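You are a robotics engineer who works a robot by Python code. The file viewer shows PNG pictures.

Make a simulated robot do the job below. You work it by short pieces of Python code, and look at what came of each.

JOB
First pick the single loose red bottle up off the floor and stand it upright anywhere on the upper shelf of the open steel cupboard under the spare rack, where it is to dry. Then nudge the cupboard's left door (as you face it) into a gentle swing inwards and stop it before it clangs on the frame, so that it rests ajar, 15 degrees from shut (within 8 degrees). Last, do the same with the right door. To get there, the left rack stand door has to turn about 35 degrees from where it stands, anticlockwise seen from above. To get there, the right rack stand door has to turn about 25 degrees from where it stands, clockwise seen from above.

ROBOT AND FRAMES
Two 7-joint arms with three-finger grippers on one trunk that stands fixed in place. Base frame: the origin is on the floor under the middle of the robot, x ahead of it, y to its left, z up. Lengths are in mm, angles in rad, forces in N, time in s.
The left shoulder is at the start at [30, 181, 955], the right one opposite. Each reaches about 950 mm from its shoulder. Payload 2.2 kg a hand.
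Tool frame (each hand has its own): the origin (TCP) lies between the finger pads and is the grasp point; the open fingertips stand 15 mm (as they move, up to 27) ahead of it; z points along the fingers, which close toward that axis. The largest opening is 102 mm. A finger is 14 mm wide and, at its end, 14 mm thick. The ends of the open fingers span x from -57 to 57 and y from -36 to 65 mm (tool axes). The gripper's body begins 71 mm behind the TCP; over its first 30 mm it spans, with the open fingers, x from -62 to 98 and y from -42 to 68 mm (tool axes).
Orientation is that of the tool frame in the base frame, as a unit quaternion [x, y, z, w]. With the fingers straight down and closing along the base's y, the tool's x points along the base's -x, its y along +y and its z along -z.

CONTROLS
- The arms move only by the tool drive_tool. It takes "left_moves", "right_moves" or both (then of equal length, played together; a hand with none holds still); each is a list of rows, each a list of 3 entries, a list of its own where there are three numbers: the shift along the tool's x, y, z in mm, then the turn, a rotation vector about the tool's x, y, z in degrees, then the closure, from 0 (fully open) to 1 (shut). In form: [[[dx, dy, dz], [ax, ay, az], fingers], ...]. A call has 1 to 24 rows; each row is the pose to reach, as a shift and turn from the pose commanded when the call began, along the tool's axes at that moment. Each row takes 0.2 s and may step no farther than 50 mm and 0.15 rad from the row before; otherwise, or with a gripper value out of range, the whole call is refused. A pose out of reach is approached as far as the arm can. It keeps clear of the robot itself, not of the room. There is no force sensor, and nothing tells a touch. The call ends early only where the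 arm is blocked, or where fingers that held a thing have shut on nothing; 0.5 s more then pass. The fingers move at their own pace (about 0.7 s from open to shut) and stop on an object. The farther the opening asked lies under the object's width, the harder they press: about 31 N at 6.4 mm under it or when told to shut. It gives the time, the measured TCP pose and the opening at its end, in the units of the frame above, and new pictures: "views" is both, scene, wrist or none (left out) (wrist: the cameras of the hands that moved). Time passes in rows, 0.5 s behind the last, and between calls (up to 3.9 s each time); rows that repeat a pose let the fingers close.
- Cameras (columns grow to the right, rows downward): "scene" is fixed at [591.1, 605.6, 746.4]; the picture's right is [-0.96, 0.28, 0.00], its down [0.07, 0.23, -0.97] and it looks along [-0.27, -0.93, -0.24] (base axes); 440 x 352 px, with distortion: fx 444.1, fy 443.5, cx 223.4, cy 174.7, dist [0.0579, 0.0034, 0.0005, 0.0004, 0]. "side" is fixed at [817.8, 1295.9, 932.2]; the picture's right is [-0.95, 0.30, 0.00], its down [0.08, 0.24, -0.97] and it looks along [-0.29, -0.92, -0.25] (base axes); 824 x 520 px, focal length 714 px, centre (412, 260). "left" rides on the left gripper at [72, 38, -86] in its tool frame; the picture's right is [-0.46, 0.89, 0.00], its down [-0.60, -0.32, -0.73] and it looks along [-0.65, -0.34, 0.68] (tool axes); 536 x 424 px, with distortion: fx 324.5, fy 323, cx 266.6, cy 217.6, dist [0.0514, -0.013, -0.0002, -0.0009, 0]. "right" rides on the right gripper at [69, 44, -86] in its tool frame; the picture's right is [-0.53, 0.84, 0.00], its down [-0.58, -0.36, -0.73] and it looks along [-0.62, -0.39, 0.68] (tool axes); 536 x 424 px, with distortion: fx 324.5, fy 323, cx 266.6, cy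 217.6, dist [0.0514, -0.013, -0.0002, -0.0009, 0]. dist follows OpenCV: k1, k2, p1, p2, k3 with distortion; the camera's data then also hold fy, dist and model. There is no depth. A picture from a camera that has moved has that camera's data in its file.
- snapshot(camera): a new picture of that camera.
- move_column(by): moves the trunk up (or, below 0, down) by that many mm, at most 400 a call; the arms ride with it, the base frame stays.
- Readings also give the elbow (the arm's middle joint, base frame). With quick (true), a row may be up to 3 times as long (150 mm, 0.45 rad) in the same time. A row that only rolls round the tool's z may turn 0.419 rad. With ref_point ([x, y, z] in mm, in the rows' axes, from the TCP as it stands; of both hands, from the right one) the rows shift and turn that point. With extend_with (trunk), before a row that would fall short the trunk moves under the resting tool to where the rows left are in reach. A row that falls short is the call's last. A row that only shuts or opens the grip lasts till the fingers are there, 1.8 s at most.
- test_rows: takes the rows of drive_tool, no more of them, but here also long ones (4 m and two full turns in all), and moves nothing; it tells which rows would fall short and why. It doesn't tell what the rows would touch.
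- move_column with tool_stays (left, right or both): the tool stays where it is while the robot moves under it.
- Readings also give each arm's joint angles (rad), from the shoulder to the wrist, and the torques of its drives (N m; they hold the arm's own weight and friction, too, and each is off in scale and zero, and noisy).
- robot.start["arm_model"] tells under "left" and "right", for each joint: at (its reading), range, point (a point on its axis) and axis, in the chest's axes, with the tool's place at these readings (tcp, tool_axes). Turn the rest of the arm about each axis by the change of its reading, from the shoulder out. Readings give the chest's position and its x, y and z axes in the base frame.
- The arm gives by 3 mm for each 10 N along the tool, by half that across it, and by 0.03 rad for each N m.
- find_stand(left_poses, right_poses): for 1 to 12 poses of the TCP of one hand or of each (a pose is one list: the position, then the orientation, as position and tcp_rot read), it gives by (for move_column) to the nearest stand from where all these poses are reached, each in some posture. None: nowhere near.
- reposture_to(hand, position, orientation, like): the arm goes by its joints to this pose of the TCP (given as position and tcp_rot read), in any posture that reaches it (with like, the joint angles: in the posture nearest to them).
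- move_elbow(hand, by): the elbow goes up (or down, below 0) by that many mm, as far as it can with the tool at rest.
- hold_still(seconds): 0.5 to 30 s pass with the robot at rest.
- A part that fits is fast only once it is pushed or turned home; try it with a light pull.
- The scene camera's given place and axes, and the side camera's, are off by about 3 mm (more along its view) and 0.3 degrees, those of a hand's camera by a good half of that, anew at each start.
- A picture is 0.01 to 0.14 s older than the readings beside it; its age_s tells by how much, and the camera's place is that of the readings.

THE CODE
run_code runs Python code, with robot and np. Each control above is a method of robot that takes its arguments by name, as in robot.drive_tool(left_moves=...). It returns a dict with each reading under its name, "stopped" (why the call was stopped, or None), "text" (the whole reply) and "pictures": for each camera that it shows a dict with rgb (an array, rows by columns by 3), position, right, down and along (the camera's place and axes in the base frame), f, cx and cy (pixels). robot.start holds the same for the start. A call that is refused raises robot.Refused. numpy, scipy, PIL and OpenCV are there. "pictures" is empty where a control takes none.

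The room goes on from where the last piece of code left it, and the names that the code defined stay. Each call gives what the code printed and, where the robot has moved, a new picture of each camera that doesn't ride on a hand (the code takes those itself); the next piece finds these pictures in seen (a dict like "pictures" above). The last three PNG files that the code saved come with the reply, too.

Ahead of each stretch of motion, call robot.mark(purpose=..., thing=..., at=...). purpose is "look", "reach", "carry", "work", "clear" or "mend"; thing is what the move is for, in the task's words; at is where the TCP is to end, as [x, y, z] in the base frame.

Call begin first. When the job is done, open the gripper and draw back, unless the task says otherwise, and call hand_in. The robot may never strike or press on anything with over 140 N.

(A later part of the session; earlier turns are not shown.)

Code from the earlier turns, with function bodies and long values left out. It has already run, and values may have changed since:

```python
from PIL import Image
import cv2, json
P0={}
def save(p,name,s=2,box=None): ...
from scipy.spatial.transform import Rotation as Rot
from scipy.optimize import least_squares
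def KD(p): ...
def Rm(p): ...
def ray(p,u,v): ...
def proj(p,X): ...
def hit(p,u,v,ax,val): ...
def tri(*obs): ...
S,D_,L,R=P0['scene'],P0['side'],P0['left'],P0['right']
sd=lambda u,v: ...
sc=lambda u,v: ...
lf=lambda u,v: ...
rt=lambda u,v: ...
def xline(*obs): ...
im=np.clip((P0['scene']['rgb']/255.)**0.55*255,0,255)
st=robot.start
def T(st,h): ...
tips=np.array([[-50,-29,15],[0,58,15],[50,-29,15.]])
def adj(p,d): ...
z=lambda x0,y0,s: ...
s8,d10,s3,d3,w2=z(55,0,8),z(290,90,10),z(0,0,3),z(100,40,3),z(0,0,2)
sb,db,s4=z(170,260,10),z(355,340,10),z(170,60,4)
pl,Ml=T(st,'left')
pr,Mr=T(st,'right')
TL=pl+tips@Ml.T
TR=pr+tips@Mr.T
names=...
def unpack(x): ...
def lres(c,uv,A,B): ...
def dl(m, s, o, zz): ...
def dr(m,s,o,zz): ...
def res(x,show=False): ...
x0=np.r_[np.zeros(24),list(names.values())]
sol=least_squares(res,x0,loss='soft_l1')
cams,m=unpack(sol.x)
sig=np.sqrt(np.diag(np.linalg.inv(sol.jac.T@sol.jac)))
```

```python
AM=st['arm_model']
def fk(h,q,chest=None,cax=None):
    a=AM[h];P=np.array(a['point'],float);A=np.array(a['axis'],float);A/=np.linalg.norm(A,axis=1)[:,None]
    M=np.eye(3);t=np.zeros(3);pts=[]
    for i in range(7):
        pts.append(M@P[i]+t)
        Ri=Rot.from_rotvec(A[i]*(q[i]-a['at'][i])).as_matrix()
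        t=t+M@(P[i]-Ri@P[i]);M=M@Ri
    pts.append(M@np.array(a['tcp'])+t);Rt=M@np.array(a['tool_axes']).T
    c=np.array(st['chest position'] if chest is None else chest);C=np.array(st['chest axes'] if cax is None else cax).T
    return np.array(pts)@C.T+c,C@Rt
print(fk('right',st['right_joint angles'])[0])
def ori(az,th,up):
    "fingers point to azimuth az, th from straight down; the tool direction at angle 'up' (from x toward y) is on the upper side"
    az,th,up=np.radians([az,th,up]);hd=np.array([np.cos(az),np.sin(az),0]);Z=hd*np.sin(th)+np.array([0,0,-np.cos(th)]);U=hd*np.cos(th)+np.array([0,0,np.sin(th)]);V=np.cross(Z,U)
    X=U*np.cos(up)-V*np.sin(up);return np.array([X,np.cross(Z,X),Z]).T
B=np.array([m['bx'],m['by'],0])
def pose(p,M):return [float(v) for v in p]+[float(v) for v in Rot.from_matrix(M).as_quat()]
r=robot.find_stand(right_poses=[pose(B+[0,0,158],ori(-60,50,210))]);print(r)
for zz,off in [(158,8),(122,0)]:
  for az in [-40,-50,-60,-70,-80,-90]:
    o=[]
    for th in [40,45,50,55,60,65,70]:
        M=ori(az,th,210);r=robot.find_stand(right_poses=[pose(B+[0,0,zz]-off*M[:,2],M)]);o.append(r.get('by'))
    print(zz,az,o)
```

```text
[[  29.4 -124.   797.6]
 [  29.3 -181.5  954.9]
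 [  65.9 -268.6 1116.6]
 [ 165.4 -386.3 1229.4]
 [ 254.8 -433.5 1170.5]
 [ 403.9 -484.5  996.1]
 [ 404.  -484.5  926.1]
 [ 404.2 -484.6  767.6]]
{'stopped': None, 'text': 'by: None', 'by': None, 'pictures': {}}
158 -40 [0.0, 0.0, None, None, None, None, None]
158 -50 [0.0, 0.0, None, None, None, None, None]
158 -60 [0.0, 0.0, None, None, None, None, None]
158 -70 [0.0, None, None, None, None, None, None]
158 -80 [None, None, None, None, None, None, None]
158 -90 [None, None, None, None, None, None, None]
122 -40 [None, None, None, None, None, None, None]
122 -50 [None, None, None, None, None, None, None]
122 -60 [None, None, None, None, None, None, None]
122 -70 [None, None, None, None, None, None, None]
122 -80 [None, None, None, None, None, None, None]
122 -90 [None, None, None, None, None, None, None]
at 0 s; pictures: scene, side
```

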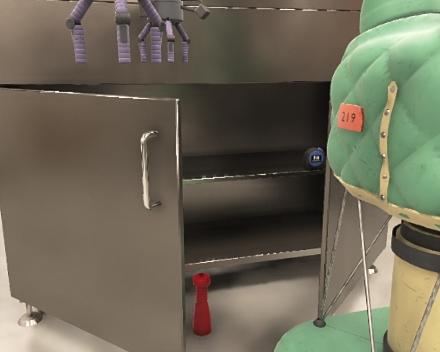

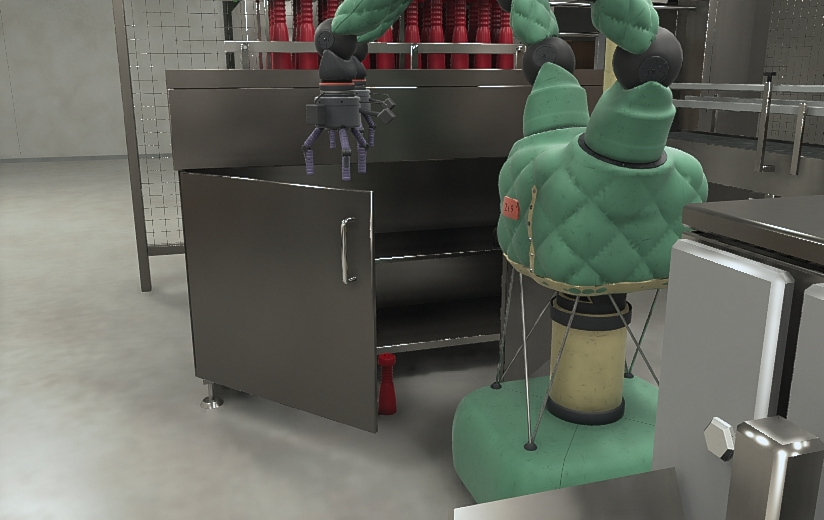

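```python
import time
t0=time.time()
for az in [-35,-45,-55,-65]:
    o=[]
    for th in [30,40,45,50,55,60,65]:
        M=ori(az,th,210);lo,hi=100,260
        for k in range(6):
            mid=(lo+hi)/2
            if robot.find_stand(right_poses=[pose(B+[0,0,mid],M)]).get('by')==0: hi=mid
            else: lo=mid
        o.append(hi-39)
    print(az,o,time.time()-t0)
def rows_to(stt,h,poses,f):
    p,M=T(stt,h);return [[(M.T@(np.array(P)-p)).tolist(),np.degrees(Rot.from_matrix(M.T@Q).as_rotvec()).tolist(),f] for P,Q in poses]
M=ori(-50,45,210)
print(robot.test_rows(right_moves=rows_to(st,'right',[(B+[0,0,300],M),(B+[0,0,170],M),(B+[0,0,120],M)],0))['text'])
```

```text
-35 [111.0, 118.5, 126.0, 133.5, 146.0, 158.5, 173.5] 3.1741714477539062
-45 [108.5, 116.0, 123.5, 131.0, 143.5, 156.0, 171.0] 5.6928489208221436
-55 [108.5, 116.0, 123.5, 133.5, 143.5, 156.0, 171.0] 8.28861117362976
-65 [113.5, 121.0, 128.5, 136.0, 148.5, 161.0, 176.0] 10.895429134368896
right hand would fall short: row 1, 2, 3 (row 1: joint 3, 5 at its end (1 is at the shoulder); short by 130.0 mm and 0.244 rad; no clear posture reaches the last pose from here; with extend_with the robot looks for a place from which the rows are in reach)
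at 0 s; pictures: scene, side
```

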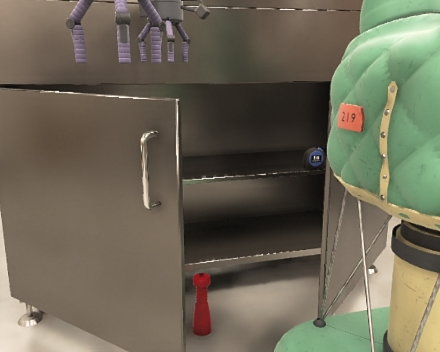

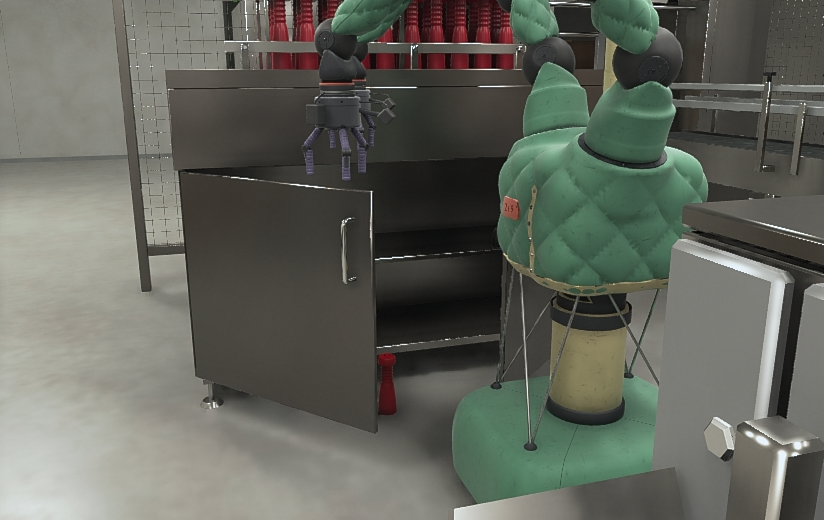

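```python
Sc,Dc=cams[0],cams[1]
b3=z(420,150,3)
print('tag',tri((Sc,*s3(1052,352)),(Dc,*b3(273,174))))
print('strap bottom',tri((Sc,*s3(1147,592)),(Dc,*b3(334,362))),'top',tri((Sc,*s3(1177,267)),(Dc,*b3(344,123))))
print('strut foot R',tri((Sc,*s3(958,968)),(Dc,*b3(228,707))))
for zz in [190,200,210]: print(hit(Dc,*b3(228,707),2,zz),hit(Dc,*b3(331,889),2,zz),hit(Dc,*b3(626,676),2,zz))
for zz in [500,520,540]: print([hit(Dc,*b3(*uv),2,zz) for uv in [(252,320),(340,388),(420,425),(500,437),(600,428),(740,414)]])
def ik(h,P,M,q0,chest,w=1e-3,fix=None):
    rg=np.array(AM[h]['range'])
    def f(q):
        pts,Rt=fk(h,q,chest)
        e=[pts[-1]-P,200*Rot.from_matrix(Rt@M.T).as_rotvec(),w*1000*(q-q0)]
        if fix is not None:e.append([100*(q[2]-fix)])
        return np.concatenate(e)
    s=least_squares(f,np.clip(q0,rg[:,0]+.021,rg[:,1]-.021),bounds=(rg[:,0]+.02,rg[:,1]-.02));return s.x,np.linalg.norm(s.fun[:6])
def door_d(X,side,ang):
    a=np.radians(ang)
    H,u,n=([m['xh'],m['yh']],[-np.cos(a),np.sin(a)],[np.sin(a),np.cos(a)]) if side=='L' else ([m['xh2'],m['yh']],[np.cos(a),np.sin(a)],[-np.sin(a),np.cos(a)])
    d=X[:,:2]-H;c=np.c_[d@u,d@n,X[:,2]]
    return np.linalg.norm(c-np.clip(c,[0,-14,105],[616,0,684]),axis=1)
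def boxd(X,lo,hi):return np.linalg.norm(X-np.clip(X,lo,hi),axis=1)
def spheres(pts,Rt):
    X=[];r=[]
    for i,rad in [(1,62),(2,62),(3,55),(4,48)]:
        for s in np.linspace(0,1,8):X.append(pts[i]*(1-s)+pts[i+1]*s);r.append(rad)
    for c,rad in [((0,0,-190),38),((0,0,-150),38),((0,0,-115),44),((0,0,-85),44),((76,46,-92),25),((-40,23,-97),24)]:X.append(pts[-1]+Rt@c);r.append(rad)
    return np.array(X),np.array(r)
def clear(h,q,chest,aL=50,aR=40):
    X,r=spheres(*fk(h,q,chest))
    return np.array([(d-r).min() for d in [door_d(X,'L',aL),door_d(X,'R',aR),boxd(X,[-415,-1200,690],[850,-657,1300]),boxd(X,[-400,-1200,385],[835,-699,397])]])
ch=np.array(st['chest position'])-[0,0,39]
for az in [-45,-52,-60]:
    q,e=ik('right',B+[0,0,158],ori(az,57,210),np.array([1.1,2,.6,.5,0,-.8,-.3]),ch)
    print(az,np.round(q,2).tolist(),round(e,1),clear('right',q,ch));print(fk('right',q,ch)[0][2:6].tolist().__repr__()[:0],fk('right',q,ch)[0][2:6].round(0).tolist())
```

```text
tag (array([178.4, -43.1, 660.5]), [0.4, 0.4])
strap bottom (array([174.1,  51. , 549.6]), [0.1, 0.1]) top (array([173.6,  49.5, 710.4]), [0.0, 0.0])
strut foot R (array([ 146.6, -158.8,  204.6]), [0.4, 0.4])
[ 132.5 -188.3  190. ] [186.6 104.7 190. ] [-214.6 -143.5  190. ]
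[ 141.8 -168.3  200. ] [195.1 120.7 200. ] [-200.6 -124.1  200. ]
[ 151.1 -148.3  210. ] [203.6 136.8 210. ] [-186.7 -104.7  210. ]
[array([  95. , -247.2,  500. ]), array([118., -46., 500.]), array([107.6,  52.5, 500. ]), array([ 69.9,  93.1, 500. ]), array([ -5.6,  95.6, 500. ]), array([-117. ,   96.5,  500. ])]
[array([ 128.6, -175.7,  520. ]), array([150.5,  16.2, 520. ]), array([140.6, 110.1, 520. ]), array([104.7, 148.8, 520. ]), array([ 32.6, 151.2, 520. ]), array([-73.6, 152.1, 520. ])]
[array([ 162.2, -104.2,  540. ]), array([183. ,  78.3, 540. ]), array([173.6, 167.7, 540. ]), array([139.4, 204.5, 540. ]), array([ 70.9, 206.8, 540. ]), array([-30.2, 207.6, 540. ])]
-45 [1.19, 1.85, 0.56, 0.41, -0.34, -0.95, -0.67] 0.0 [211.6   5.2 252.3 262.4]
 [[97.0, -321.0, 811.0], [134.0, -349.0, 625.0], [160.0, -379.0, 516.0], [188.0, -366.0, 282.0]]
-52 [1.13, 1.86, 0.56, 0.41, -0.15, -0.98, -0.7] 0.0 [203.    5.9 261.2 267.1]
 [[105.0, -316.0, 810.0], [145.0, -339.0, 625.0], [175.0, -367.0, 515.0], [205.0, -351.0, 282.0]]
-60 [1.07, 1.89, 0.54, 0.41, 0.06, -1.0, -0.72] 0.0 [189.7   9.2 271.3 271.6]
 [[115.0, -308.0, 808.0], [160.0, -329.0, 624.0], [193.0, -354.0, 514.0], [228.0, -336.0, 282.0]]
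at 0 s; pictures: none, as the robot has not moved
```

```python
def axisd(q,ch):
    pts,_=fk('right',q,ch);X=np.vstack([np.linspace(pts[i],pts[i+1],20) for i in range(1,7)]);d=door_d(X,'R',40);return round(float(d.min())),X[d.argmin()].round(0).tolist()
for th in [52,56]:
  for az in [-20,-35,-50,-65,-72,-80]:
    o=[]
    for j3 in [0,.2,.4,.6,.8]:
        q,e=ik('right',B+[0,0,158],ori(az,th,210),np.array([1.1,2,j3,.6,0,-.8,-.3]),ch,fix=j3)
        o.append((round(float(q[1]),2),round(float(q[2]),2),round(float(q[3]),2),round(e),axisd(q,ch)[0]))
    print(th,az,o)
save(P0['side'],'a.png',4,(300,0,700,140))
```

```text
52 -20 [(1.94, 0.0, 0.91, 0, 83), (1.86, 0.2, 0.76, 0, 87), (1.8, 0.4, 0.58, 0, 84), (1.76, 0.6, 0.33, 0, 71), (1.77, 0.78, 0.05, 3, 50)]
52 -35 [(1.95, 0.0, 0.99, 0, 87), (1.87, 0.2, 0.85, 0, 92), (1.8, 0.4, 0.68, 0, 91), (1.75, 0.6, 0.46, 0, 82), (1.75, 0.8, 0.14, 0, 57)]
52 -50 [(1.97, 0.0, 1.0, 0, 89), (1.89, 0.2, 0.87, 0, 95), (1.82, 0.4, 0.7, 0, 95), (1.77, 0.6, 0.49, 0, 86), (1.76, 0.8, 0.19, 0, 63)]
52 -65 [(2.0, 0.0, 0.97, 0, 92), (1.92, 0.2, 0.83, 0, 97), (1.85, 0.4, 0.65, 0, 97), (1.81, 0.6, 0.43, 0, 88), (1.82, 0.8, 0.09, 0, 65)]
52 -72 [(2.02, 0.0, 0.93, 0, 94), (1.94, 0.2, 0.78, 0, 99), (1.87, 0.4, 0.6, 0, 99), (1.83, 0.6, 0.37, 0, 89), (1.85, 0.79, 0.05, 2, 70)]
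52 -80 [(2.04, 0.0, 0.86, 0, 98), (1.96, 0.2, 0.72, 0, 102), (1.9, 0.4, 0.53, 0, 100), (1.88, 0.6, 0.26, 0, 89), (1.86, 0.76, 0.05, 5, 79)]
56 -20 [(1.99, 0.0, 0.83, 0, 68), (1.91, 0.2, 0.68, 0, 72), (1.86, 0.4, 0.48, 0, 67), (1.85, 0.6, 0.18, 0, 49), (1.81, 0.74, 0.05, 7, 44)]
56 -35 [(2.0, 0.0, 0.92, 0, 74), (1.92, 0.2, 0.78, 0, 78), (1.85, 0.4, 0.6, 0, 76), (1.82, 0.6, 0.36, 0, 64), (1.83, 0.78, 0.05, 2, 42)]
56 -50 [(2.02, 0.0, 0.94, 0, 76), (1.94, 0.2, 0.8, 0, 82), (1.87, 0.4, 0.62, 0, 80), (1.83, 0.6, 0.39, 0, 69), (1.85, 0.79, 0.05, 1, 44)]
56 -65 [(2.04, 0.01, 0.91, 2, 83), (1.97, 0.2, 0.75, 0, 85), (1.91, 0.4, 0.57, 0, 83), (1.88, 0.6, 0.32, 0, 72), (1.88, 0.77, 0.05, 3, 58)]
56 -72 [(2.04, 0.03, 0.87, 4, 88), (2.0, 0.2, 0.7, 0, 87), (1.94, 0.4, 0.51, 0, 85), (1.92, 0.6, 0.24, 0, 73), (1.89, 0.75, 0.05, 6, 66)]
56 -80 [(2.04, 0.04, 0.82, 6, 95), (2.02, 0.2, 0.62, 0, 90), (1.98, 0.4, 0.41, 0, 87), (2.0, 0.6, 0.05, 0, 72), (1.9, 0.72, 0.05, 10, 76)]
at 0 s; pictures: a.png
```

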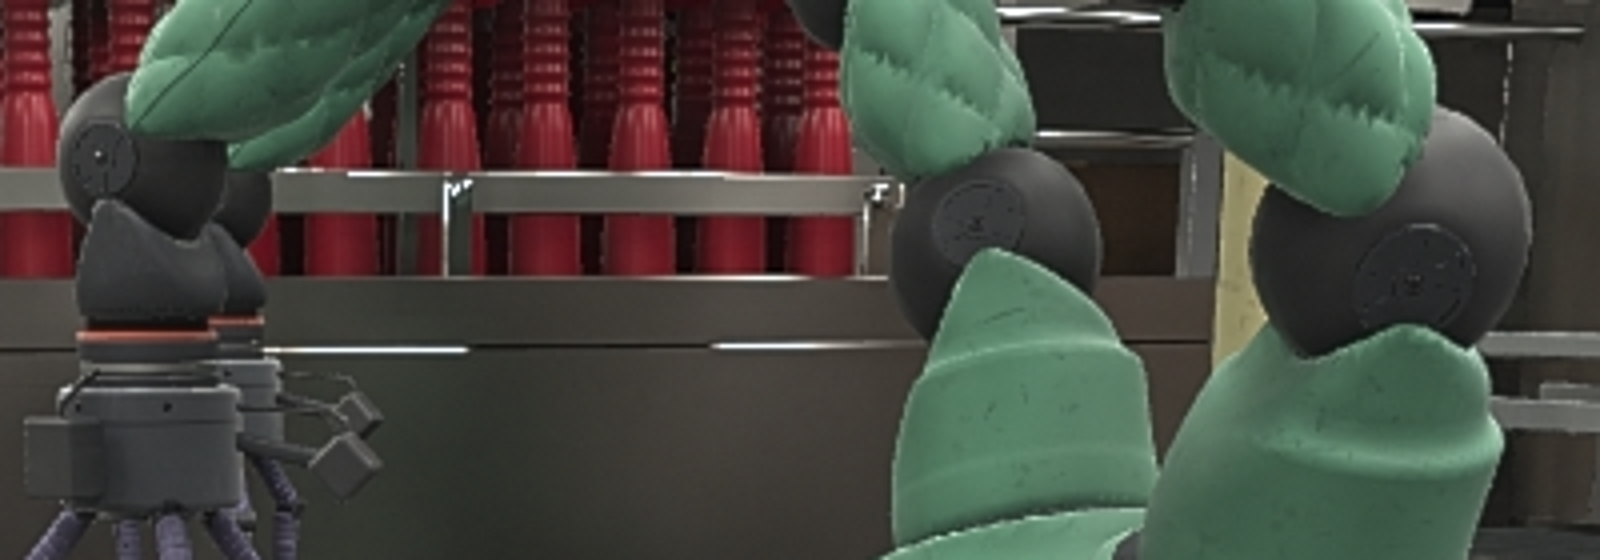

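```python
MG=ori(-62,54,210);PG=B+[0,0,158]
PRE=PG-45*MG[:,2]+[0,0,45]
robot.mark(purpose='reach',thing='red bottle',at=PG.round().tolist())
cur=robot.move_column(by=-39);print(cur['text'])
ch=np.array(cur['chest position'])
q0=np.array(cur['right_joint angles'])
q1,e=ik('right',PRE,MG,np.array([1.1,1.7,.4,1,0,-1,-.7]),ch,fix=.4);print(np.round(q1,2).tolist(),e)
N=20;path=[]
ss=lambda s:(lambda s:s*s*(3-2*s))(np.clip(s,0,1))
def ease(s,a=.25):
    v=1/(1-a);return v*s*s/(2*a) if s<a else (1-v*(1-s)**2/(2*a) if s>1-a else v*(s-a/2))
off=np.array(cur['right_position'])-fk('right',q0,ch)[0][-1]
for i in range(1,N+1):
    s=ease(i/N);q=q0+(q1-q0)*s;q[4]=q0[4]*(1-ss(s/.33))+q1[4]*ss((s-.6)/.4)
    pts,Rt=fk('right',q,ch);path.append((pts[-1]+off*(1-s),Rt));print(np.round(q,2).tolist(),pts[-1],clear('right',q,ch))
print(robot.test_rows(right_moves=rows_to(cur,'right',path+[(PG,MG)],0))['text'])
```

```text
time_s: 1.2
left_position: [544.7, -20.0, 723.5]
left_tcp_rot: [0.001, 1.0, 0.001, -0.001]
left_opening: 100.0
left_joint angles: [-0.374, 0.716, 0.288, 1.449, -0.433, 0.869, 0.682]
left_joint torques: [-6.59, -31.94, -17.76, -3.38, -0.26, -0.08, -0.1]
left_elbow: [310.9, 147.4, 1151.3]
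right_position: [407.4, -484.6, 725.7]
right_tcp_rot: [0.0, 1.0, 0.001, -0.001]
right_opening: 99.8
right_joint angles: [0.625, 0.246, 0.248, 1.749, -0.428, 0.733, -0.328]
right_joint torques: [-4.01, -25.82, -13.27, -7.87, 0.23, 0.04, 0.1]
right_elbow: [166.2, -389.3, 1192.2]
trunk travel left (down, up): [0.0, 540.0]
chest position: [3.2, -1.3, 914.6]
chest axes: [[1.0, 0.0, -0.003], [0.0, 1.0, 0.0017], [0.003, -0.0017, 1.0]]
[1.02, 1.63, 0.4, 1.15, 0.14, -1.3, -0.69] 0.002346434883129272
[0.63, 0.26, 0.25, 1.75, -0.43, 0.72, -0.33] [ 407.7 -485.1  724.9] [179.4 191.  124.1 421.1]
[0.64, 0.28, 0.25, 1.73, -0.42, 0.68, -0.34] [ 415.5 -487.   712.7] [169.7 191.  121.8 409.3]
[0.65, 0.33, 0.26, 1.71, -0.39, 0.61, -0.35] [ 428.6 -487.8  692.4] [153.7 191.  118.2 390.4]
[0.67, 0.39, 0.26, 1.69, -0.32, 0.52, -0.37] [ 446.5 -486.8  664.3] [132.8 191.  114.1 365. ]
[0.69, 0.48, 0.27, 1.65, -0.21, 0.39, -0.39] [ 467.2 -486.2  628.6] [111.3 191.  110.4 333.1]
[0.72, 0.57, 0.28, 1.61, -0.09, 0.26, -0.41] [ 484.3 -490.4  588.7] [100.  191.1 108.4 297.2]
[0.74, 0.66, 0.29, 1.57, -0.01, 0.12, -0.44] [ 493.  -499.9  547.7] [102.5 191.1 109.1 260.5]
[0.77, 0.75, 0.3, 1.53, 0.0, -0.01, -0.46] [ 494.5 -510.5  506.5] [107.7 191.1 112.5 225.7]
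[0.8, 0.85, 0.31, 1.49, 0.0, -0.15, -0.48] [ 491.8 -518.7  466.5] [113.7 191.1 115.1 196.3]
[0.82, 0.94, 0.32, 1.45, 0.0, -0.28, -0.51] [ 485.1 -524.1  428.1] [120.5 191.1 115.  174.2]
[0.85, 1.03, 0.33, 1.41, 0.0, -0.42, -0.53] [ 474.6 -526.5  391.9] [127.7 188.7 117.7 161.4]
[0.87, 1.12, 0.34, 1.37, 0.0, -0.56, -0.56] [ 460.3 -525.7  358.2] [135.3 184.2 123.3 158.9]
[0.9, 1.22, 0.35, 1.33, 0.02, -0.69, -0.58] [ 440.7 -522.9  326.8] [144.6 177.4 131.8 165.5]
[0.93, 1.31, 0.36, 1.29, 0.05, -0.83, -0.6] [ 415.7 -517.9  298.2] [155.1 168.3 143.2 178.3]
[0.95, 1.4, 0.37, 1.25, 0.09, -0.96, -0.63] [ 386.2 -509.8  273. ] [166.  148.1 153.1 197.4]
[0.98, 1.48, 0.38, 1.22, 0.11, -1.08, -0.65] [ 357.3 -499.   253.9] [175.  126.7 163.7 218.9]
[1.0, 1.55, 0.39, 1.19, 0.13, -1.18, -0.67] [ 334.5 -488.   241.6] [177.4 109.9 173.5 237.8]
[1.01, 1.59, 0.4, 1.17, 0.14, -1.25, -0.68] [ 318.6 -478.4  234.3] [179.4  97.7 181.3 252.4]
[1.02, 1.62, 0.4, 1.16, 0.14, -1.29, -0.69] [ 309.3 -472.1  230.6] [181.3  90.1 186.3 261.5]
[1.02, 1.63, 0.4, 1.15, 0.14, -1.3, -0.69] [ 306.3 -469.8  229.4] [182.1  87.6 188.  264.5]
every row is in reach
at 1 s; pictures: scene, side
```

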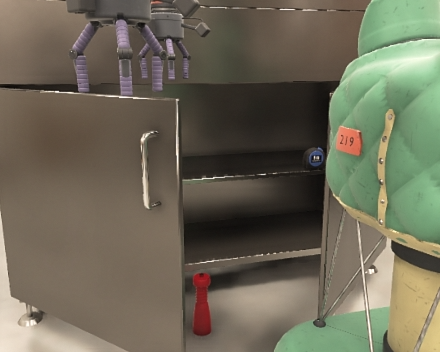

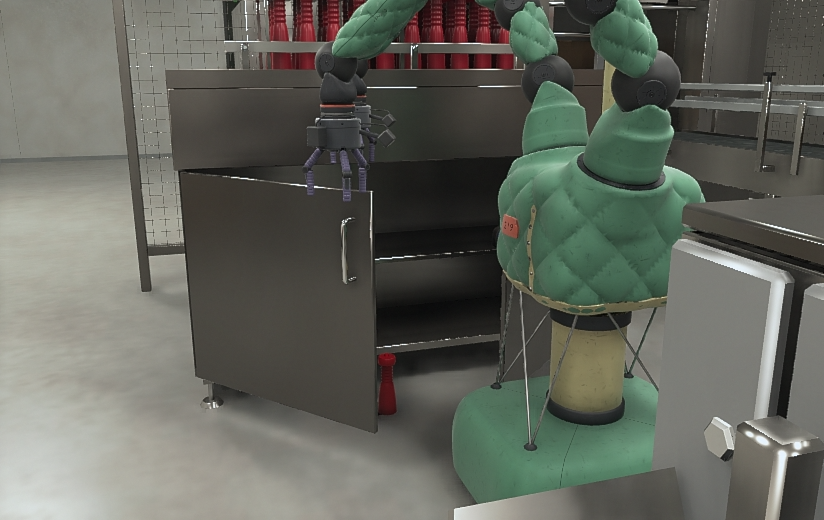

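```python
def bez(Ps,s):
    Ps=[np.array(p,float) for p in Ps]
    while len(Ps)>1:Ps=[a*(1-s)+b*s for a,b in zip(Ps,Ps[1:])]
    return Ps[0]
def steps(cur,h,path):
    p,M=T(cur,h);o=[]
    for P,Q in path:o.append((np.linalg.norm(P-p),Rot.from_matrix(M.T@Q).magnitude()));p,M=P,Q
    return np.round(np.max(o,0),3).tolist()
PRE=PG-50*MG[:,2]+[0,0,35]
q1,e=ik('right',PRE,MG,q1,ch,fix=.4)
p0=np.array(cur['right_position']);N=20;path=[];q=q0.copy()
for i in range(1,N+1):
    s=ease(i/N,.17);P=bez([p0,[420,-470,520],PRE+[5,0,110],PRE],s)
    qq=q0+(q1-q0)*s;qq[4]=q0[4]*(1-ss(s/.33))+q1[4]*ss((s-.6)/.4)
    def f(x):
        qq[[0,1,3]]=x;return fk('right',qq,ch)[0][-1]+off*(1-s)-P
    x=least_squares(f,q[[0,1,3]]).x;f(x);q=qq.copy();Rt=fk('right',q,ch)[1]
    path.append((P,Rt));print(np.round(q,2).tolist(),P,np.round(Rt[:,2],2).tolist(),clear('right',q,ch))
print(steps(cur,'right',path))
print(robot.test_rows(right_moves=rows_to(cur,'right',path+[(PG,MG)],0))['text'])
```

```text
[0.63, 0.25, 0.25, 1.75, -0.43, 0.72, -0.33] [ 407.7 -484.2  720.2] [0.01, 0.0, -1.0] [179.1 191.  124.8 420.3]
[0.65, 0.28, 0.25, 1.76, -0.41, 0.66, -0.34] [ 408.3 -483.1  703.9] [0.03, 0.01, -1.0] [169.9 191.  123.4 405.8]
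[0.68, 0.32, 0.26, 1.77, -0.37, 0.57, -0.36] [ 408.2 -481.3  676.9] [0.07, 0.04, -1.0] [158.7 191.  118.7 381.6]
[0.73, 0.37, 0.27, 1.79, -0.27, 0.45, -0.38] [ 406.2 -479.1  641.4] [0.12, 0.08, -0.99] [151.2 191.1 112.4 350.2]
[0.78, 0.43, 0.28, 1.8, -0.15, 0.33, -0.4] [ 402.1 -477.1  605.6] [0.18, 0.1, -0.98] [151.4 191.1 110.2 320. ]
[0.82, 0.5, 0.29, 1.81, -0.05, 0.21, -0.42] [ 396.4 -475.3  570.5] [0.22, 0.09, -0.97] [157.5 191.1 113.7 293.2]
[0.85, 0.57, 0.3, 1.82, -0.0, 0.08, -0.44] [ 389.2 -473.7  536.1] [0.24, 0.06, -0.97] [163.5 191.1 116.3 270. ]
[0.87, 0.64, 0.31, 1.82, 0.0, -0.04, -0.46] [ 381.  -472.3  502.6] [0.26, 0.02, -0.96] [167.9 191.1 112.7 250.3]
[0.89, 0.72, 0.31, 1.81, 0.0, -0.16, -0.49] [ 372.  -471.   469.9] [0.28, -0.02, -0.96] [172.8 191.1 110.2 234. ]
[0.92, 0.79, 0.32, 1.79, 0.0, -0.28, -0.51] [ 362.5 -469.9  438.2] [0.3, -0.07, -0.95] [177.8 191.1 109.1 221.5]
[0.94, 0.88, 0.33, 1.77, 0.0, -0.4, -0.53] [ 352.8 -469.   407.5] [0.31, -0.12, -0.94] [182.7 191.1 109.4 213.2]
[0.97, 0.96, 0.34, 1.74, 0.0, -0.53, -0.55] [ 343.2 -468.2  377.9] [0.33, -0.18, -0.93] [187.3 185.6 106.6 209.3]
[0.99, 1.05, 0.35, 1.69, 0.01, -0.65, -0.57] [ 334.1 -467.6  349.5] [0.34, -0.24, -0.91] [190.9 166.7 107.1 210. ]
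[1.0, 1.15, 0.36, 1.64, 0.04, -0.77, -0.59] [ 325.6 -467.1  322.5] [0.35, -0.32, -0.88] [193.  148.3 111.7 215. ]
[1.01, 1.25, 0.37, 1.56, 0.07, -0.89, -0.62] [ 318.1 -466.7  296.7] [0.36, -0.4, -0.84] [193.5 131.1 120.8 222.9]
[1.01, 1.35, 0.38, 1.47, 0.1, -1.02, -0.64] [ 312.  -466.5  272.4] [0.36, -0.49, -0.79] [192.5 115.5 134.8 233.9]
[1.02, 1.47, 0.39, 1.36, 0.12, -1.14, -0.66] [ 307.5 -466.3  250.2] [0.36, -0.58, -0.73] [190.  102.2 153.9 247.5]
[1.02, 1.56, 0.39, 1.24, 0.13, -1.23, -0.68] [ 305.4 -466.3  234.4] [0.37, -0.65, -0.66] [185.7  93.8 173.  259.5]
[1.02, 1.63, 0.4, 1.16, 0.14, -1.28, -0.69] [ 304.6 -466.2  225.3] [0.38, -0.7, -0.61] [183.1  87.6 187.3 267.5]
[1.02, 1.66, 0.4, 1.13, 0.14, -1.3, -0.69] [ 304.4 -466.2  222.4] [0.38, -0.71, -0.59] [182.3  81.6 192.7 270.4]
[36.047, 0.138]
every row is in reach
at 1 s; pictures: scene, side
```

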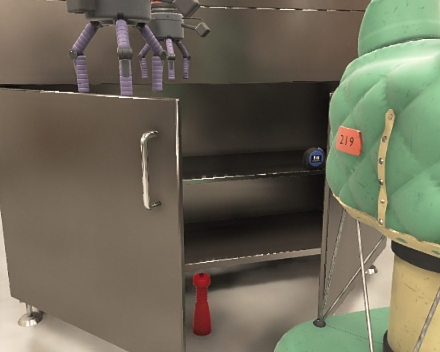

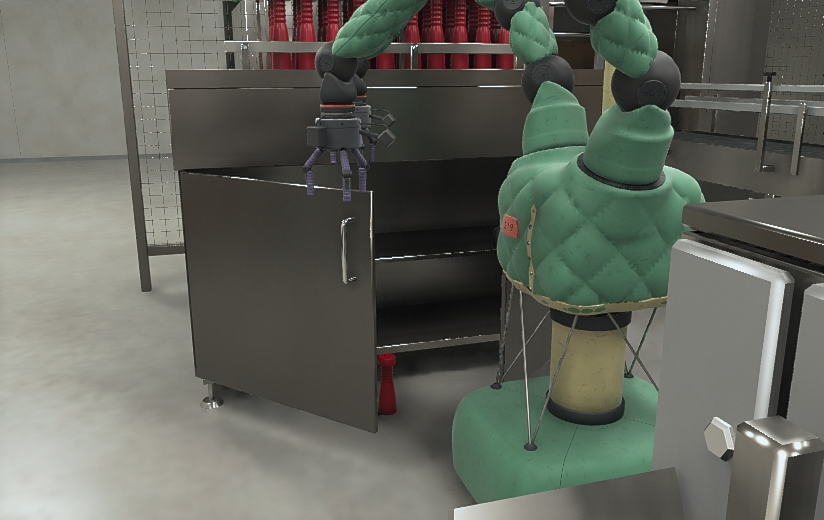

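```python
cur=robot.drive_tool(right_moves=rows_to(cur,'right',path,0),views='wrist');print(cur['text'])
W1=cur['pictures']['right'];st1=cur;save(W1,'a.png',2)
print((proj(W1,[B,B+[0,0,148],B+[0,0,169]])+.5)*2)
```

```text
time_s: 6.4
left_position: [544.6, -19.8, 723.0]
left_tcp_rot: [0.001, 1.0, 0.001, -0.001]
left_opening: 100.0
left_joint angles: [-0.374, 0.716, 0.288, 1.449, -0.433, 0.869, 0.682]
left_joint torques: [-7.53, -32.49, -18.24, -3.82, -0.08, 0.04, -0.09]
left_elbow: [310.2, 151.6, 1150.3]
right_position: [305.6, -466.7, 225.6]
right_tcp_rot: [0.247, 0.855, -0.328, 0.316]
right_opening: 99.8
right_joint angles: [1.019, 1.531, 0.682, 0.911, 0.141, -1.246, -0.693]
right_joint torques: [-3.8, -22.03, -3.46, -1.3, 0.19, -0.93, 0.12]
right_elbow: [195.4, -386.5, 698.9]
right joints allow a turn about the tool's z of: [3.665, -2.269]
trunk travel left (down, up): [0.0, 540.0]
chest position: [3.0, -1.1, 914.5]
chest axes: [[1.0, 0.0, -0.0028], [0.0, 1.0, 0.0015], [0.0028, -0.0015, 1.0]]
[[ 489.1 -888.8]
 [ 522.7   14. ]
 [ 526.5  122.6]]
at 6 s; pictures: scene, side, a.png
```

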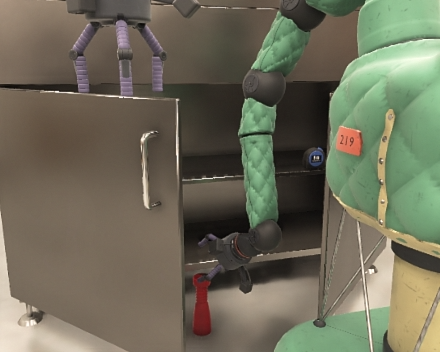

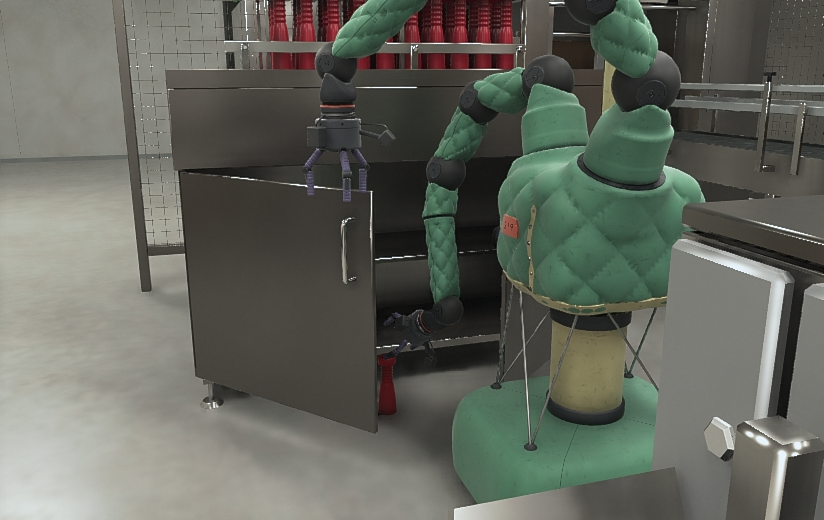

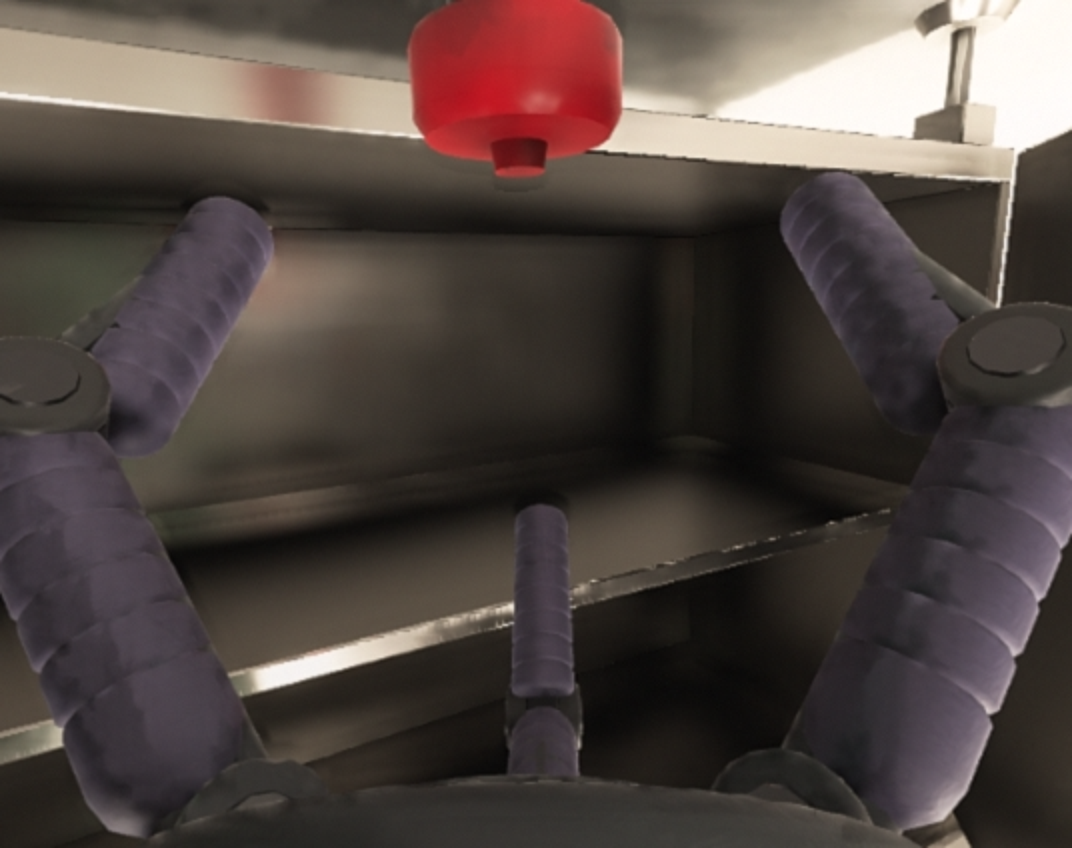

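```python
X,e=tri((W1,*w2(518,138)),(Sc,*sb(316,166)),(Dc,*db(319,163)));print(X,e)
print(tri((W1,*w2(518,138)),(Sc,*sb(316,166))))
def closest_axis(c,uv,X):
    o,d=ray(c,*uv);t=((X-o)[:2]@d[:2])/(d[:2]@d[:2]);P=o+t*d;return round(float(np.linalg.norm((P-X)[:2])),1),round(float(P[2]),1)
for uv in [(408,50),(622,40),(413,112),(621,108),(425,140),(612,136),(412,27),(612,17),(497,175),(543,173),(452,0)]:print(uv,closest_axis(W1,w2(*uv),X))
for uv in [(233,200),(401,200),(268,340),(374,340),(258,440),(382,440),(230,700),(411,700)]:print('S',uv,closest_axis(Sc,sb(*uv),X))
for uv in [(236,200),(404,200),(270,340),(371,340)]:print('D',uv,closest_axis(Dc,db(*uv),X))
Rc=cams[3]
print('upper',xline((Rc,*w2(130,0)),(Rc,*w2(300,180)),(W1,*w2(0,765)),(W1,*w2(300,684)),(W1,*w2(500,629)),(Sc,*s3(560,541)),(Dc,*d3(840,657))))
print('lower',xline((Rc,*w2(345,0)),(W1,*w2(0,96)),(W1,*w2(400,135)),(Sc,*s3(560,795)),(Dc,*d3(840,921))))
print('corner',tri((W1,*w2(1014,150)),(Rc,*w2(578,315))))
gam=lambda p,g:{'rgb':np.clip((p['rgb']/255.)**g*255,0,255)}
save(gam(W1,.45),'a.png',2.5)
```

```text
[ 322.8 -503.3  169.6] [2.3, 0.8, 1.6]
(array([ 322.7, -503.5,  170.4]), [1.5, 1.5])
(408, 50) (23.4, 155.1)
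(622, 40) (22.0, 154.4)
(413, 112) (23.3, 166.9)
(621, 108) (21.8, 167.4)
(425, 140) (21.2, 172.4)
(612, 136) (19.8, 172.7)
(412, 27) (22.3, 150.7)
(612, 17) (20.0, 149.8)
(497, 175) (5.9, 179.4)
(543, 173) (4.5, 179.3)
(452, 0) (13.6, 145.1)
S (233, 200) (23.5, 159.3)
S (401, 200) (23.4, 158.1)
S (268, 340) (14.3, 116.0)
S (374, 340) (15.5, 115.2)
S (258, 440) (17.4, 85.2)
S (382, 440) (17.6, 84.1)
S (230, 700) (26.4, 3.7)
S (411, 700) (25.4, 1.8)
D (236, 200) (23.3, 157.3)
D (404, 200) (23.6, 156.5)
D (270, 340) (14.3, 114.8)
D (371, 340) (14.1, 114.3)
upper (array([-699.5,  397.4]), array([-0.7,  0.5,  0.6, -0.5, -0.3,  0.3, -0.1]))
lower (array([-682.8,  126. ]), array([-1. , -2.1, -1.7,  3.2,  1.2]))
corner (array([ 835.2, -685.2,  103.6]), [2.3, 2.3])
at 6 s; pictures: a.png
```

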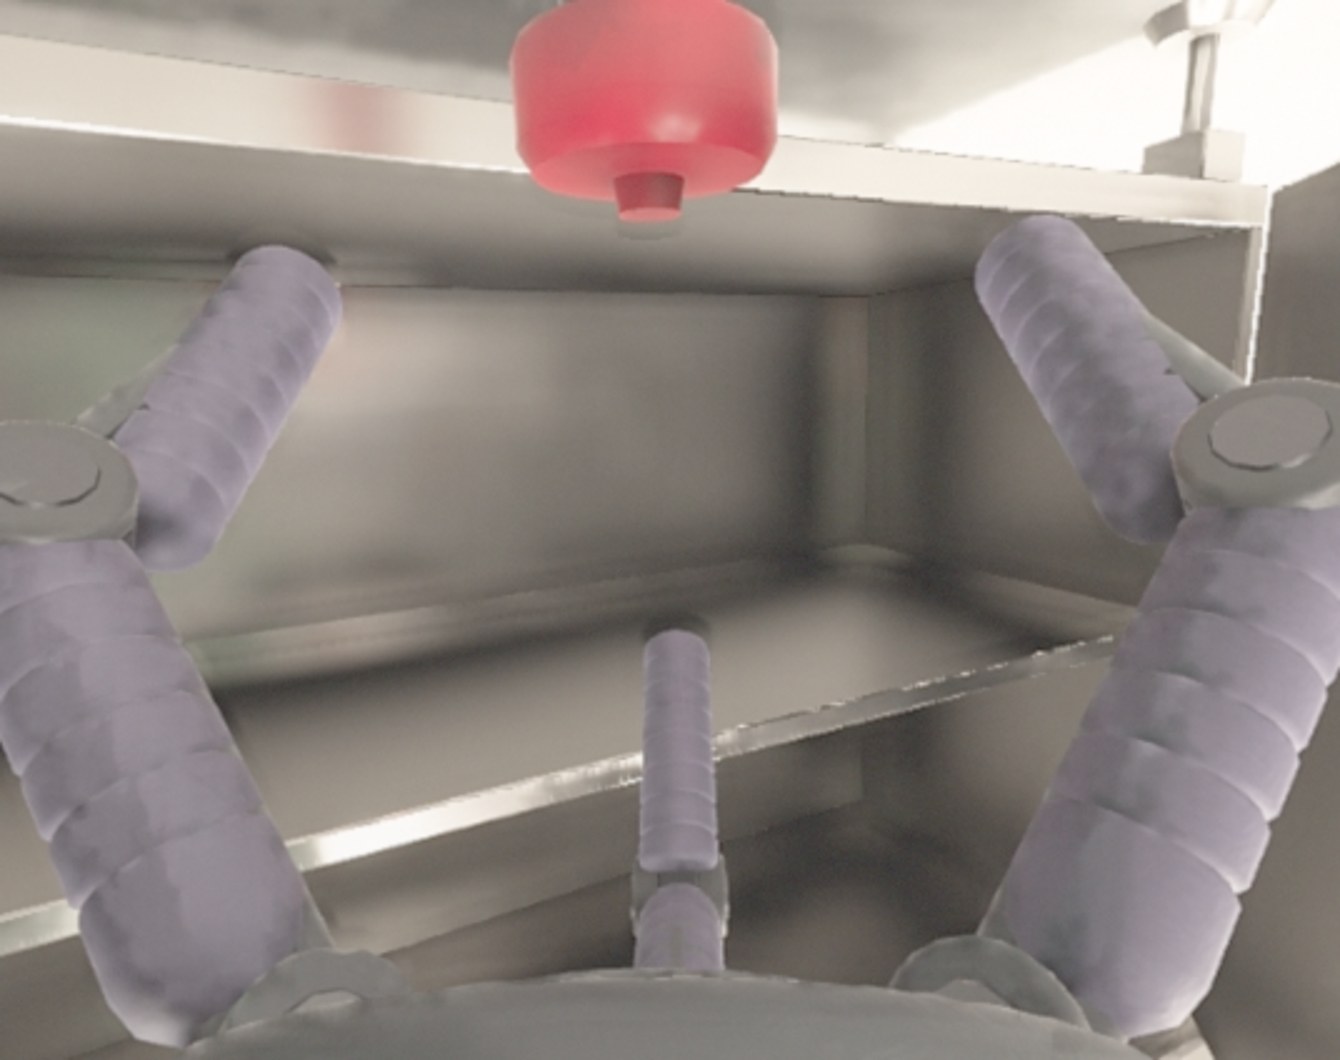

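```python
p,M=T(cur,'right');print(M.T@(W1['position']-p),(proj(W1,p+tips@M.T)+.5)*2)
for i in range(3):
    r=robot.snapshot(camera='right');print(r['pictures']['right']['position'],r.get('right_position'))
print(np.degrees(Rot.from_matrix(M@MG.T).as_rotvec()),p-PRE)
pts,Rt=fk('right',cur['right_joint angles'],cur['chest position'],cur['chest axes']);print(pts[-1],pts[3])
U=MG@[np.cos(np.radians(210)),np.sin(np.radians(210)),0]
CAP=np.array([322.6,-503.3,160]);PG=CAP-1.5*U+1.0*MG[:,2];print(PG)
for j3 in [.4,.5,.6]:
    q,e=ik('right',PG,MG,np.array(cur['right_joint angles']),ch,fix=j3);print(np.round(q,2).tolist(),e,axisd(q,ch))
path=[(bez([p,PG-25*MG[:,2]+[0,0,5],PG],ease(i/6,.35)),M) for i in range(1,7)]
print(robot.test_rows(right_moves=rows_to(cur,'right',path,0))['text'])
```

```text
[ 68.2  43.  -83.5] [[543.1 522.9]
 [846.3 194.6]
 [217.2 220. ]]
[ 254.8 -363.6  209.1] None
[ 254.8 -363.6  209.1] None
[ 254.8 -363.6  209.1] None
[-0.2 -0.1 -0.2] [ 1.2 -0.5  3.2]
[ 305.2 -466.7  226.9] [ 194.9 -385.8  697.2]
[ 322.6 -503.2  158.2]
[1.06, 1.87, 0.4, 0.63, 0.12, -1.02, -0.72] 0.005693375385701013 (90, [149.0, -333.0, 718.0])
[1.06, 1.84, 0.5, 0.53, 0.12, -0.99, -0.73] 0.00755967283044452 (86, [150.0, -331.0, 710.0])
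[1.06, 1.83, 0.6, 0.4, 0.12, -0.95, -0.73] 0.010601200742261658 (80, [149.0, -325.0, 701.0])
every row is in reach
at 6 s; pictures: scene, side
```

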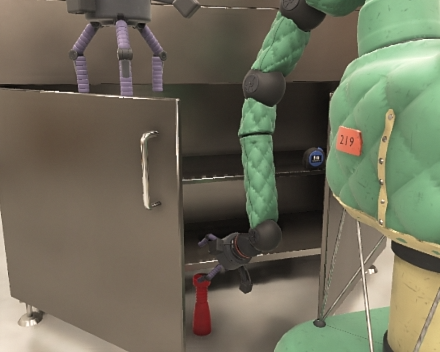

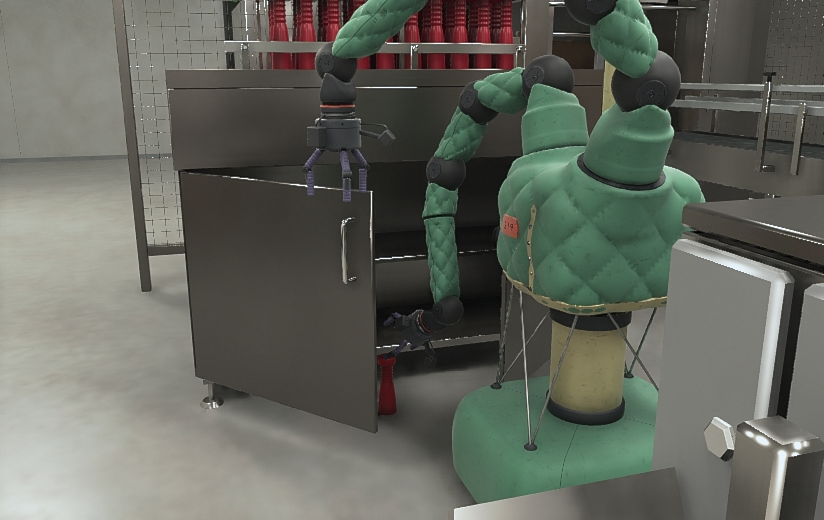

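```python
dcam=(W1['position']-M@[69,44,-86])-p
PGc=PG-0.6*dcam
path=[(bez([p,PGc-25*MG[:,2]+[0,0,5],PGc],ease(i/6,.35)),M) for i in range(1,7)]
rows=rows_to(cur,'right',path,0)
for r_,f_ in zip(rows,[0,0,.08,.16,.24,.32]):r_[2]=f_
cur=robot.drive_tool(right_moves=rows,views='wrist');print(cur['text'])
W2=cur['pictures']['right'];save(W2,'a.png',2)
print((proj(W2,[CAP+[0,0,11],CAP+[0,0,19]])+.5)*2)
```

```text
time_s: 7.9
left_position: [544.6, -19.8, 723.0]
left_tcp_rot: [0.001, 1.0, 0.001, -0.001]
left_opening: 100.0
left_joint angles: [-0.374, 0.716, 0.288, 1.449, -0.433, 0.869, 0.682]
left_joint torques: [-7.14, -31.67, -18.05, -3.28, -0.25, 0.0, -0.07]
left_elbow: [306.7, 148.0, 1151.5]
right_position: [320.5, -503.0, 156.1]
right_tcp_rot: [0.248, 0.854, -0.33, 0.316]
right_opening: 67.3
right_joint angles: [1.056, 1.866, 0.433, 0.595, 0.119, -1.021, -0.723]
right_joint torques: [-2.81, -21.44, -4.94, -3.37, 0.07, -0.8, 0.08]
right_elbow: [176.8, -351.7, 631.6]
right joints allow a turn about the tool's z of: [3.665, -2.269]
trunk travel left (down, up): [0.0, 540.0]
chest position: [3.0, -1.1, 914.5]
chest axes: [[1.0, 0.0, -0.0028], [0.0, 1.0, 0.0015], [0.0028, -0.0015, 1.0]]
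[[545.4 472.4]
 [546.6 513.6]]
at 8 s; pictures: scene, side, a.png
```

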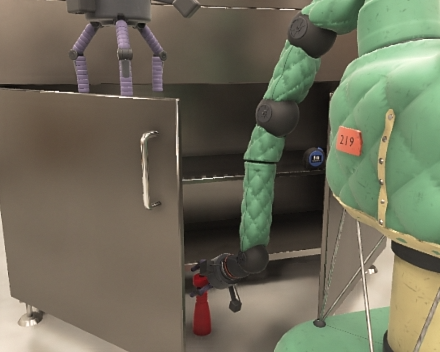

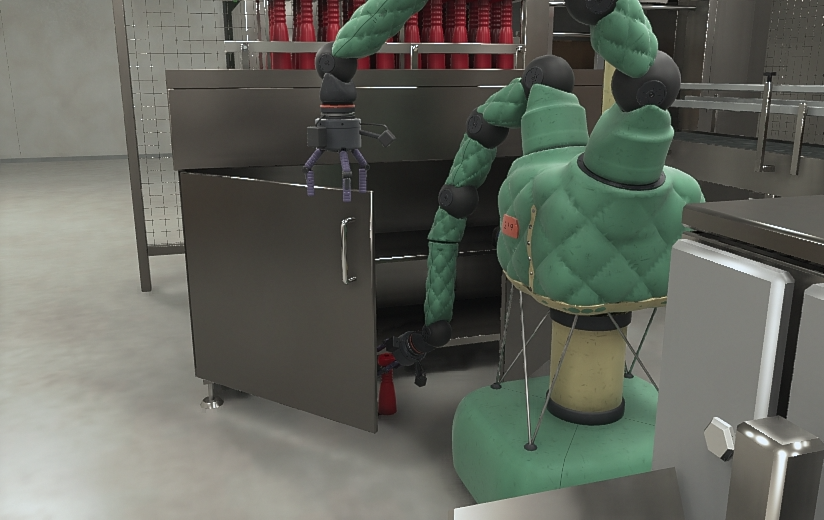

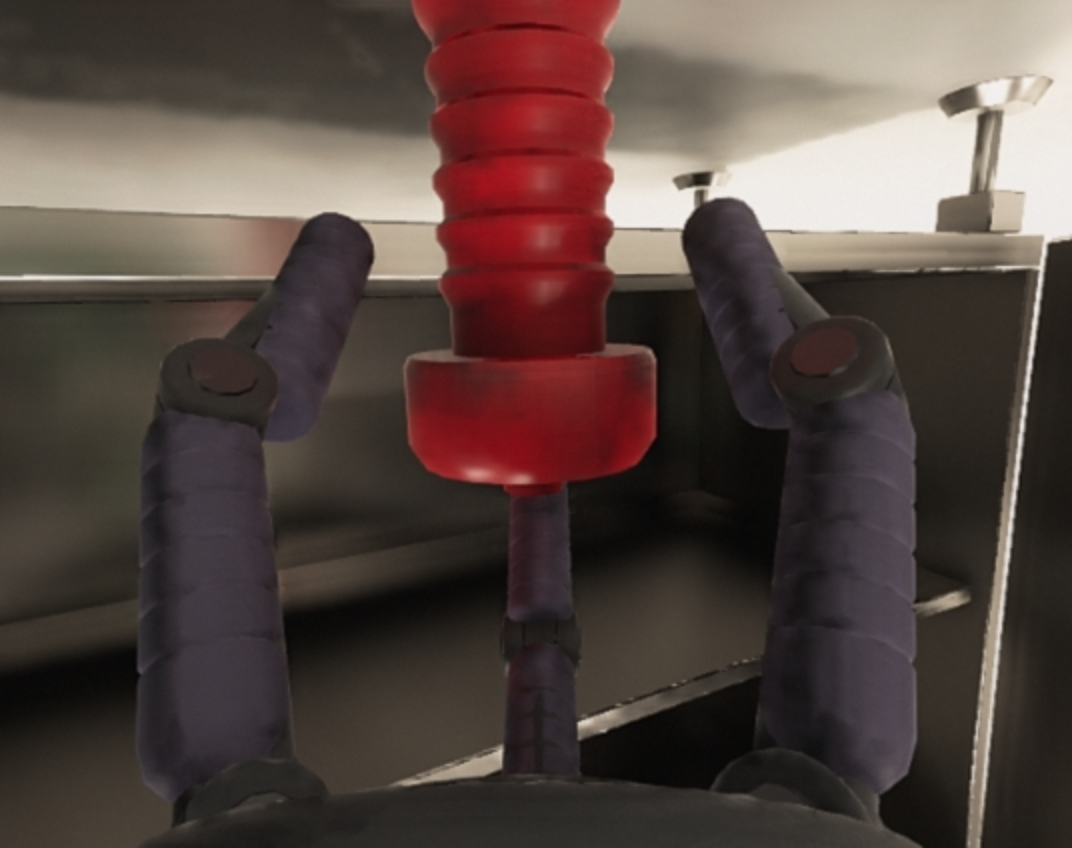

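```python
p,M=T(cur,'right')
CT=dict(W2);CT['position']=np.array([69,44,-86.])
Rs=np.mean([Rm(w)@T(s_,'right')[1] for w,s_ in [(R,st),(W1,st1),(W2,cur)]],0);CT['right'],CT['down'],CT['along']=Rs
print(M.T@(W2['position']-p))
def circ(c,n,r,k=40):
    n=np.array(n,float);a=np.cross(n,[.3,.5,.81]);a/=np.linalg.norm(a);b=np.cross(n,a);t=np.linspace(0,2*np.pi,k);return c+r*(np.outer(np.cos(t),a)+np.outer(np.sin(t),b))
def draw(p,cam,curves,name,s=2.5,g=.7):
    im=cv2.resize(gam(p,g)['rgb'].astype(np.uint8),None,fx=s,fy=s,interpolation=cv2.INTER_CUBIC)
    for c in curves:cv2.polylines(im,[np.round((proj(cam,c)+.5)*s).astype(np.int32)],False,(0,255,0),1,cv2.LINE_AA)
    Image.fromarray(im).save(name)
def fing(op,zs):return [circ(np.array([np.cos(a)*(op/2+7),np.sin(a)*(op/2+7),zz]),[0,0,1],7) for a in np.radians([90,210,330]) for zz in zs]
up=M.T@[0,0,1]
o,d1=ray(CT,*w2(405,400));_,d2=ray(CT,*w2(657,392));dist=22.7/np.sin(np.arccos(d1@d2)/2)
_,dc=ray(CT,*w2(531,411));c=o+dc*dist;Ut=np.array([np.cos(np.radians(210)),np.sin(np.radians(210)),0])
print(dist,c,'U',c@Ut,'lat',c@np.cross([0,0,1],Ut),p+M@c)
print(tri((W1,*w2(518,138)),(W2,*w2(533,462)),(Sc,*sb(316,166))))
draw(W2,CT,fing(67.3,[23,-22])+[circ(c+up*11.2,up,20.5),circ(c-up*11.2,up,21.5),circ(c+up*19,up,5)],'a.png')
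draw(W1,CT,fing(99.8,[15,-30]),'b.png')
```

```text
[ 67.4  42.4 -84.8]
119.51794405414931 [-1.8 -1.4 -1.1] U 2.290681695314315 lat 0.2699676490670487 [ 320.5 -503.5  158.6]
(array([ 322.4, -505.4,  169.6]), [1.8, 1.1, 1.7])
at 8 s; pictures: a.png, b.png
```

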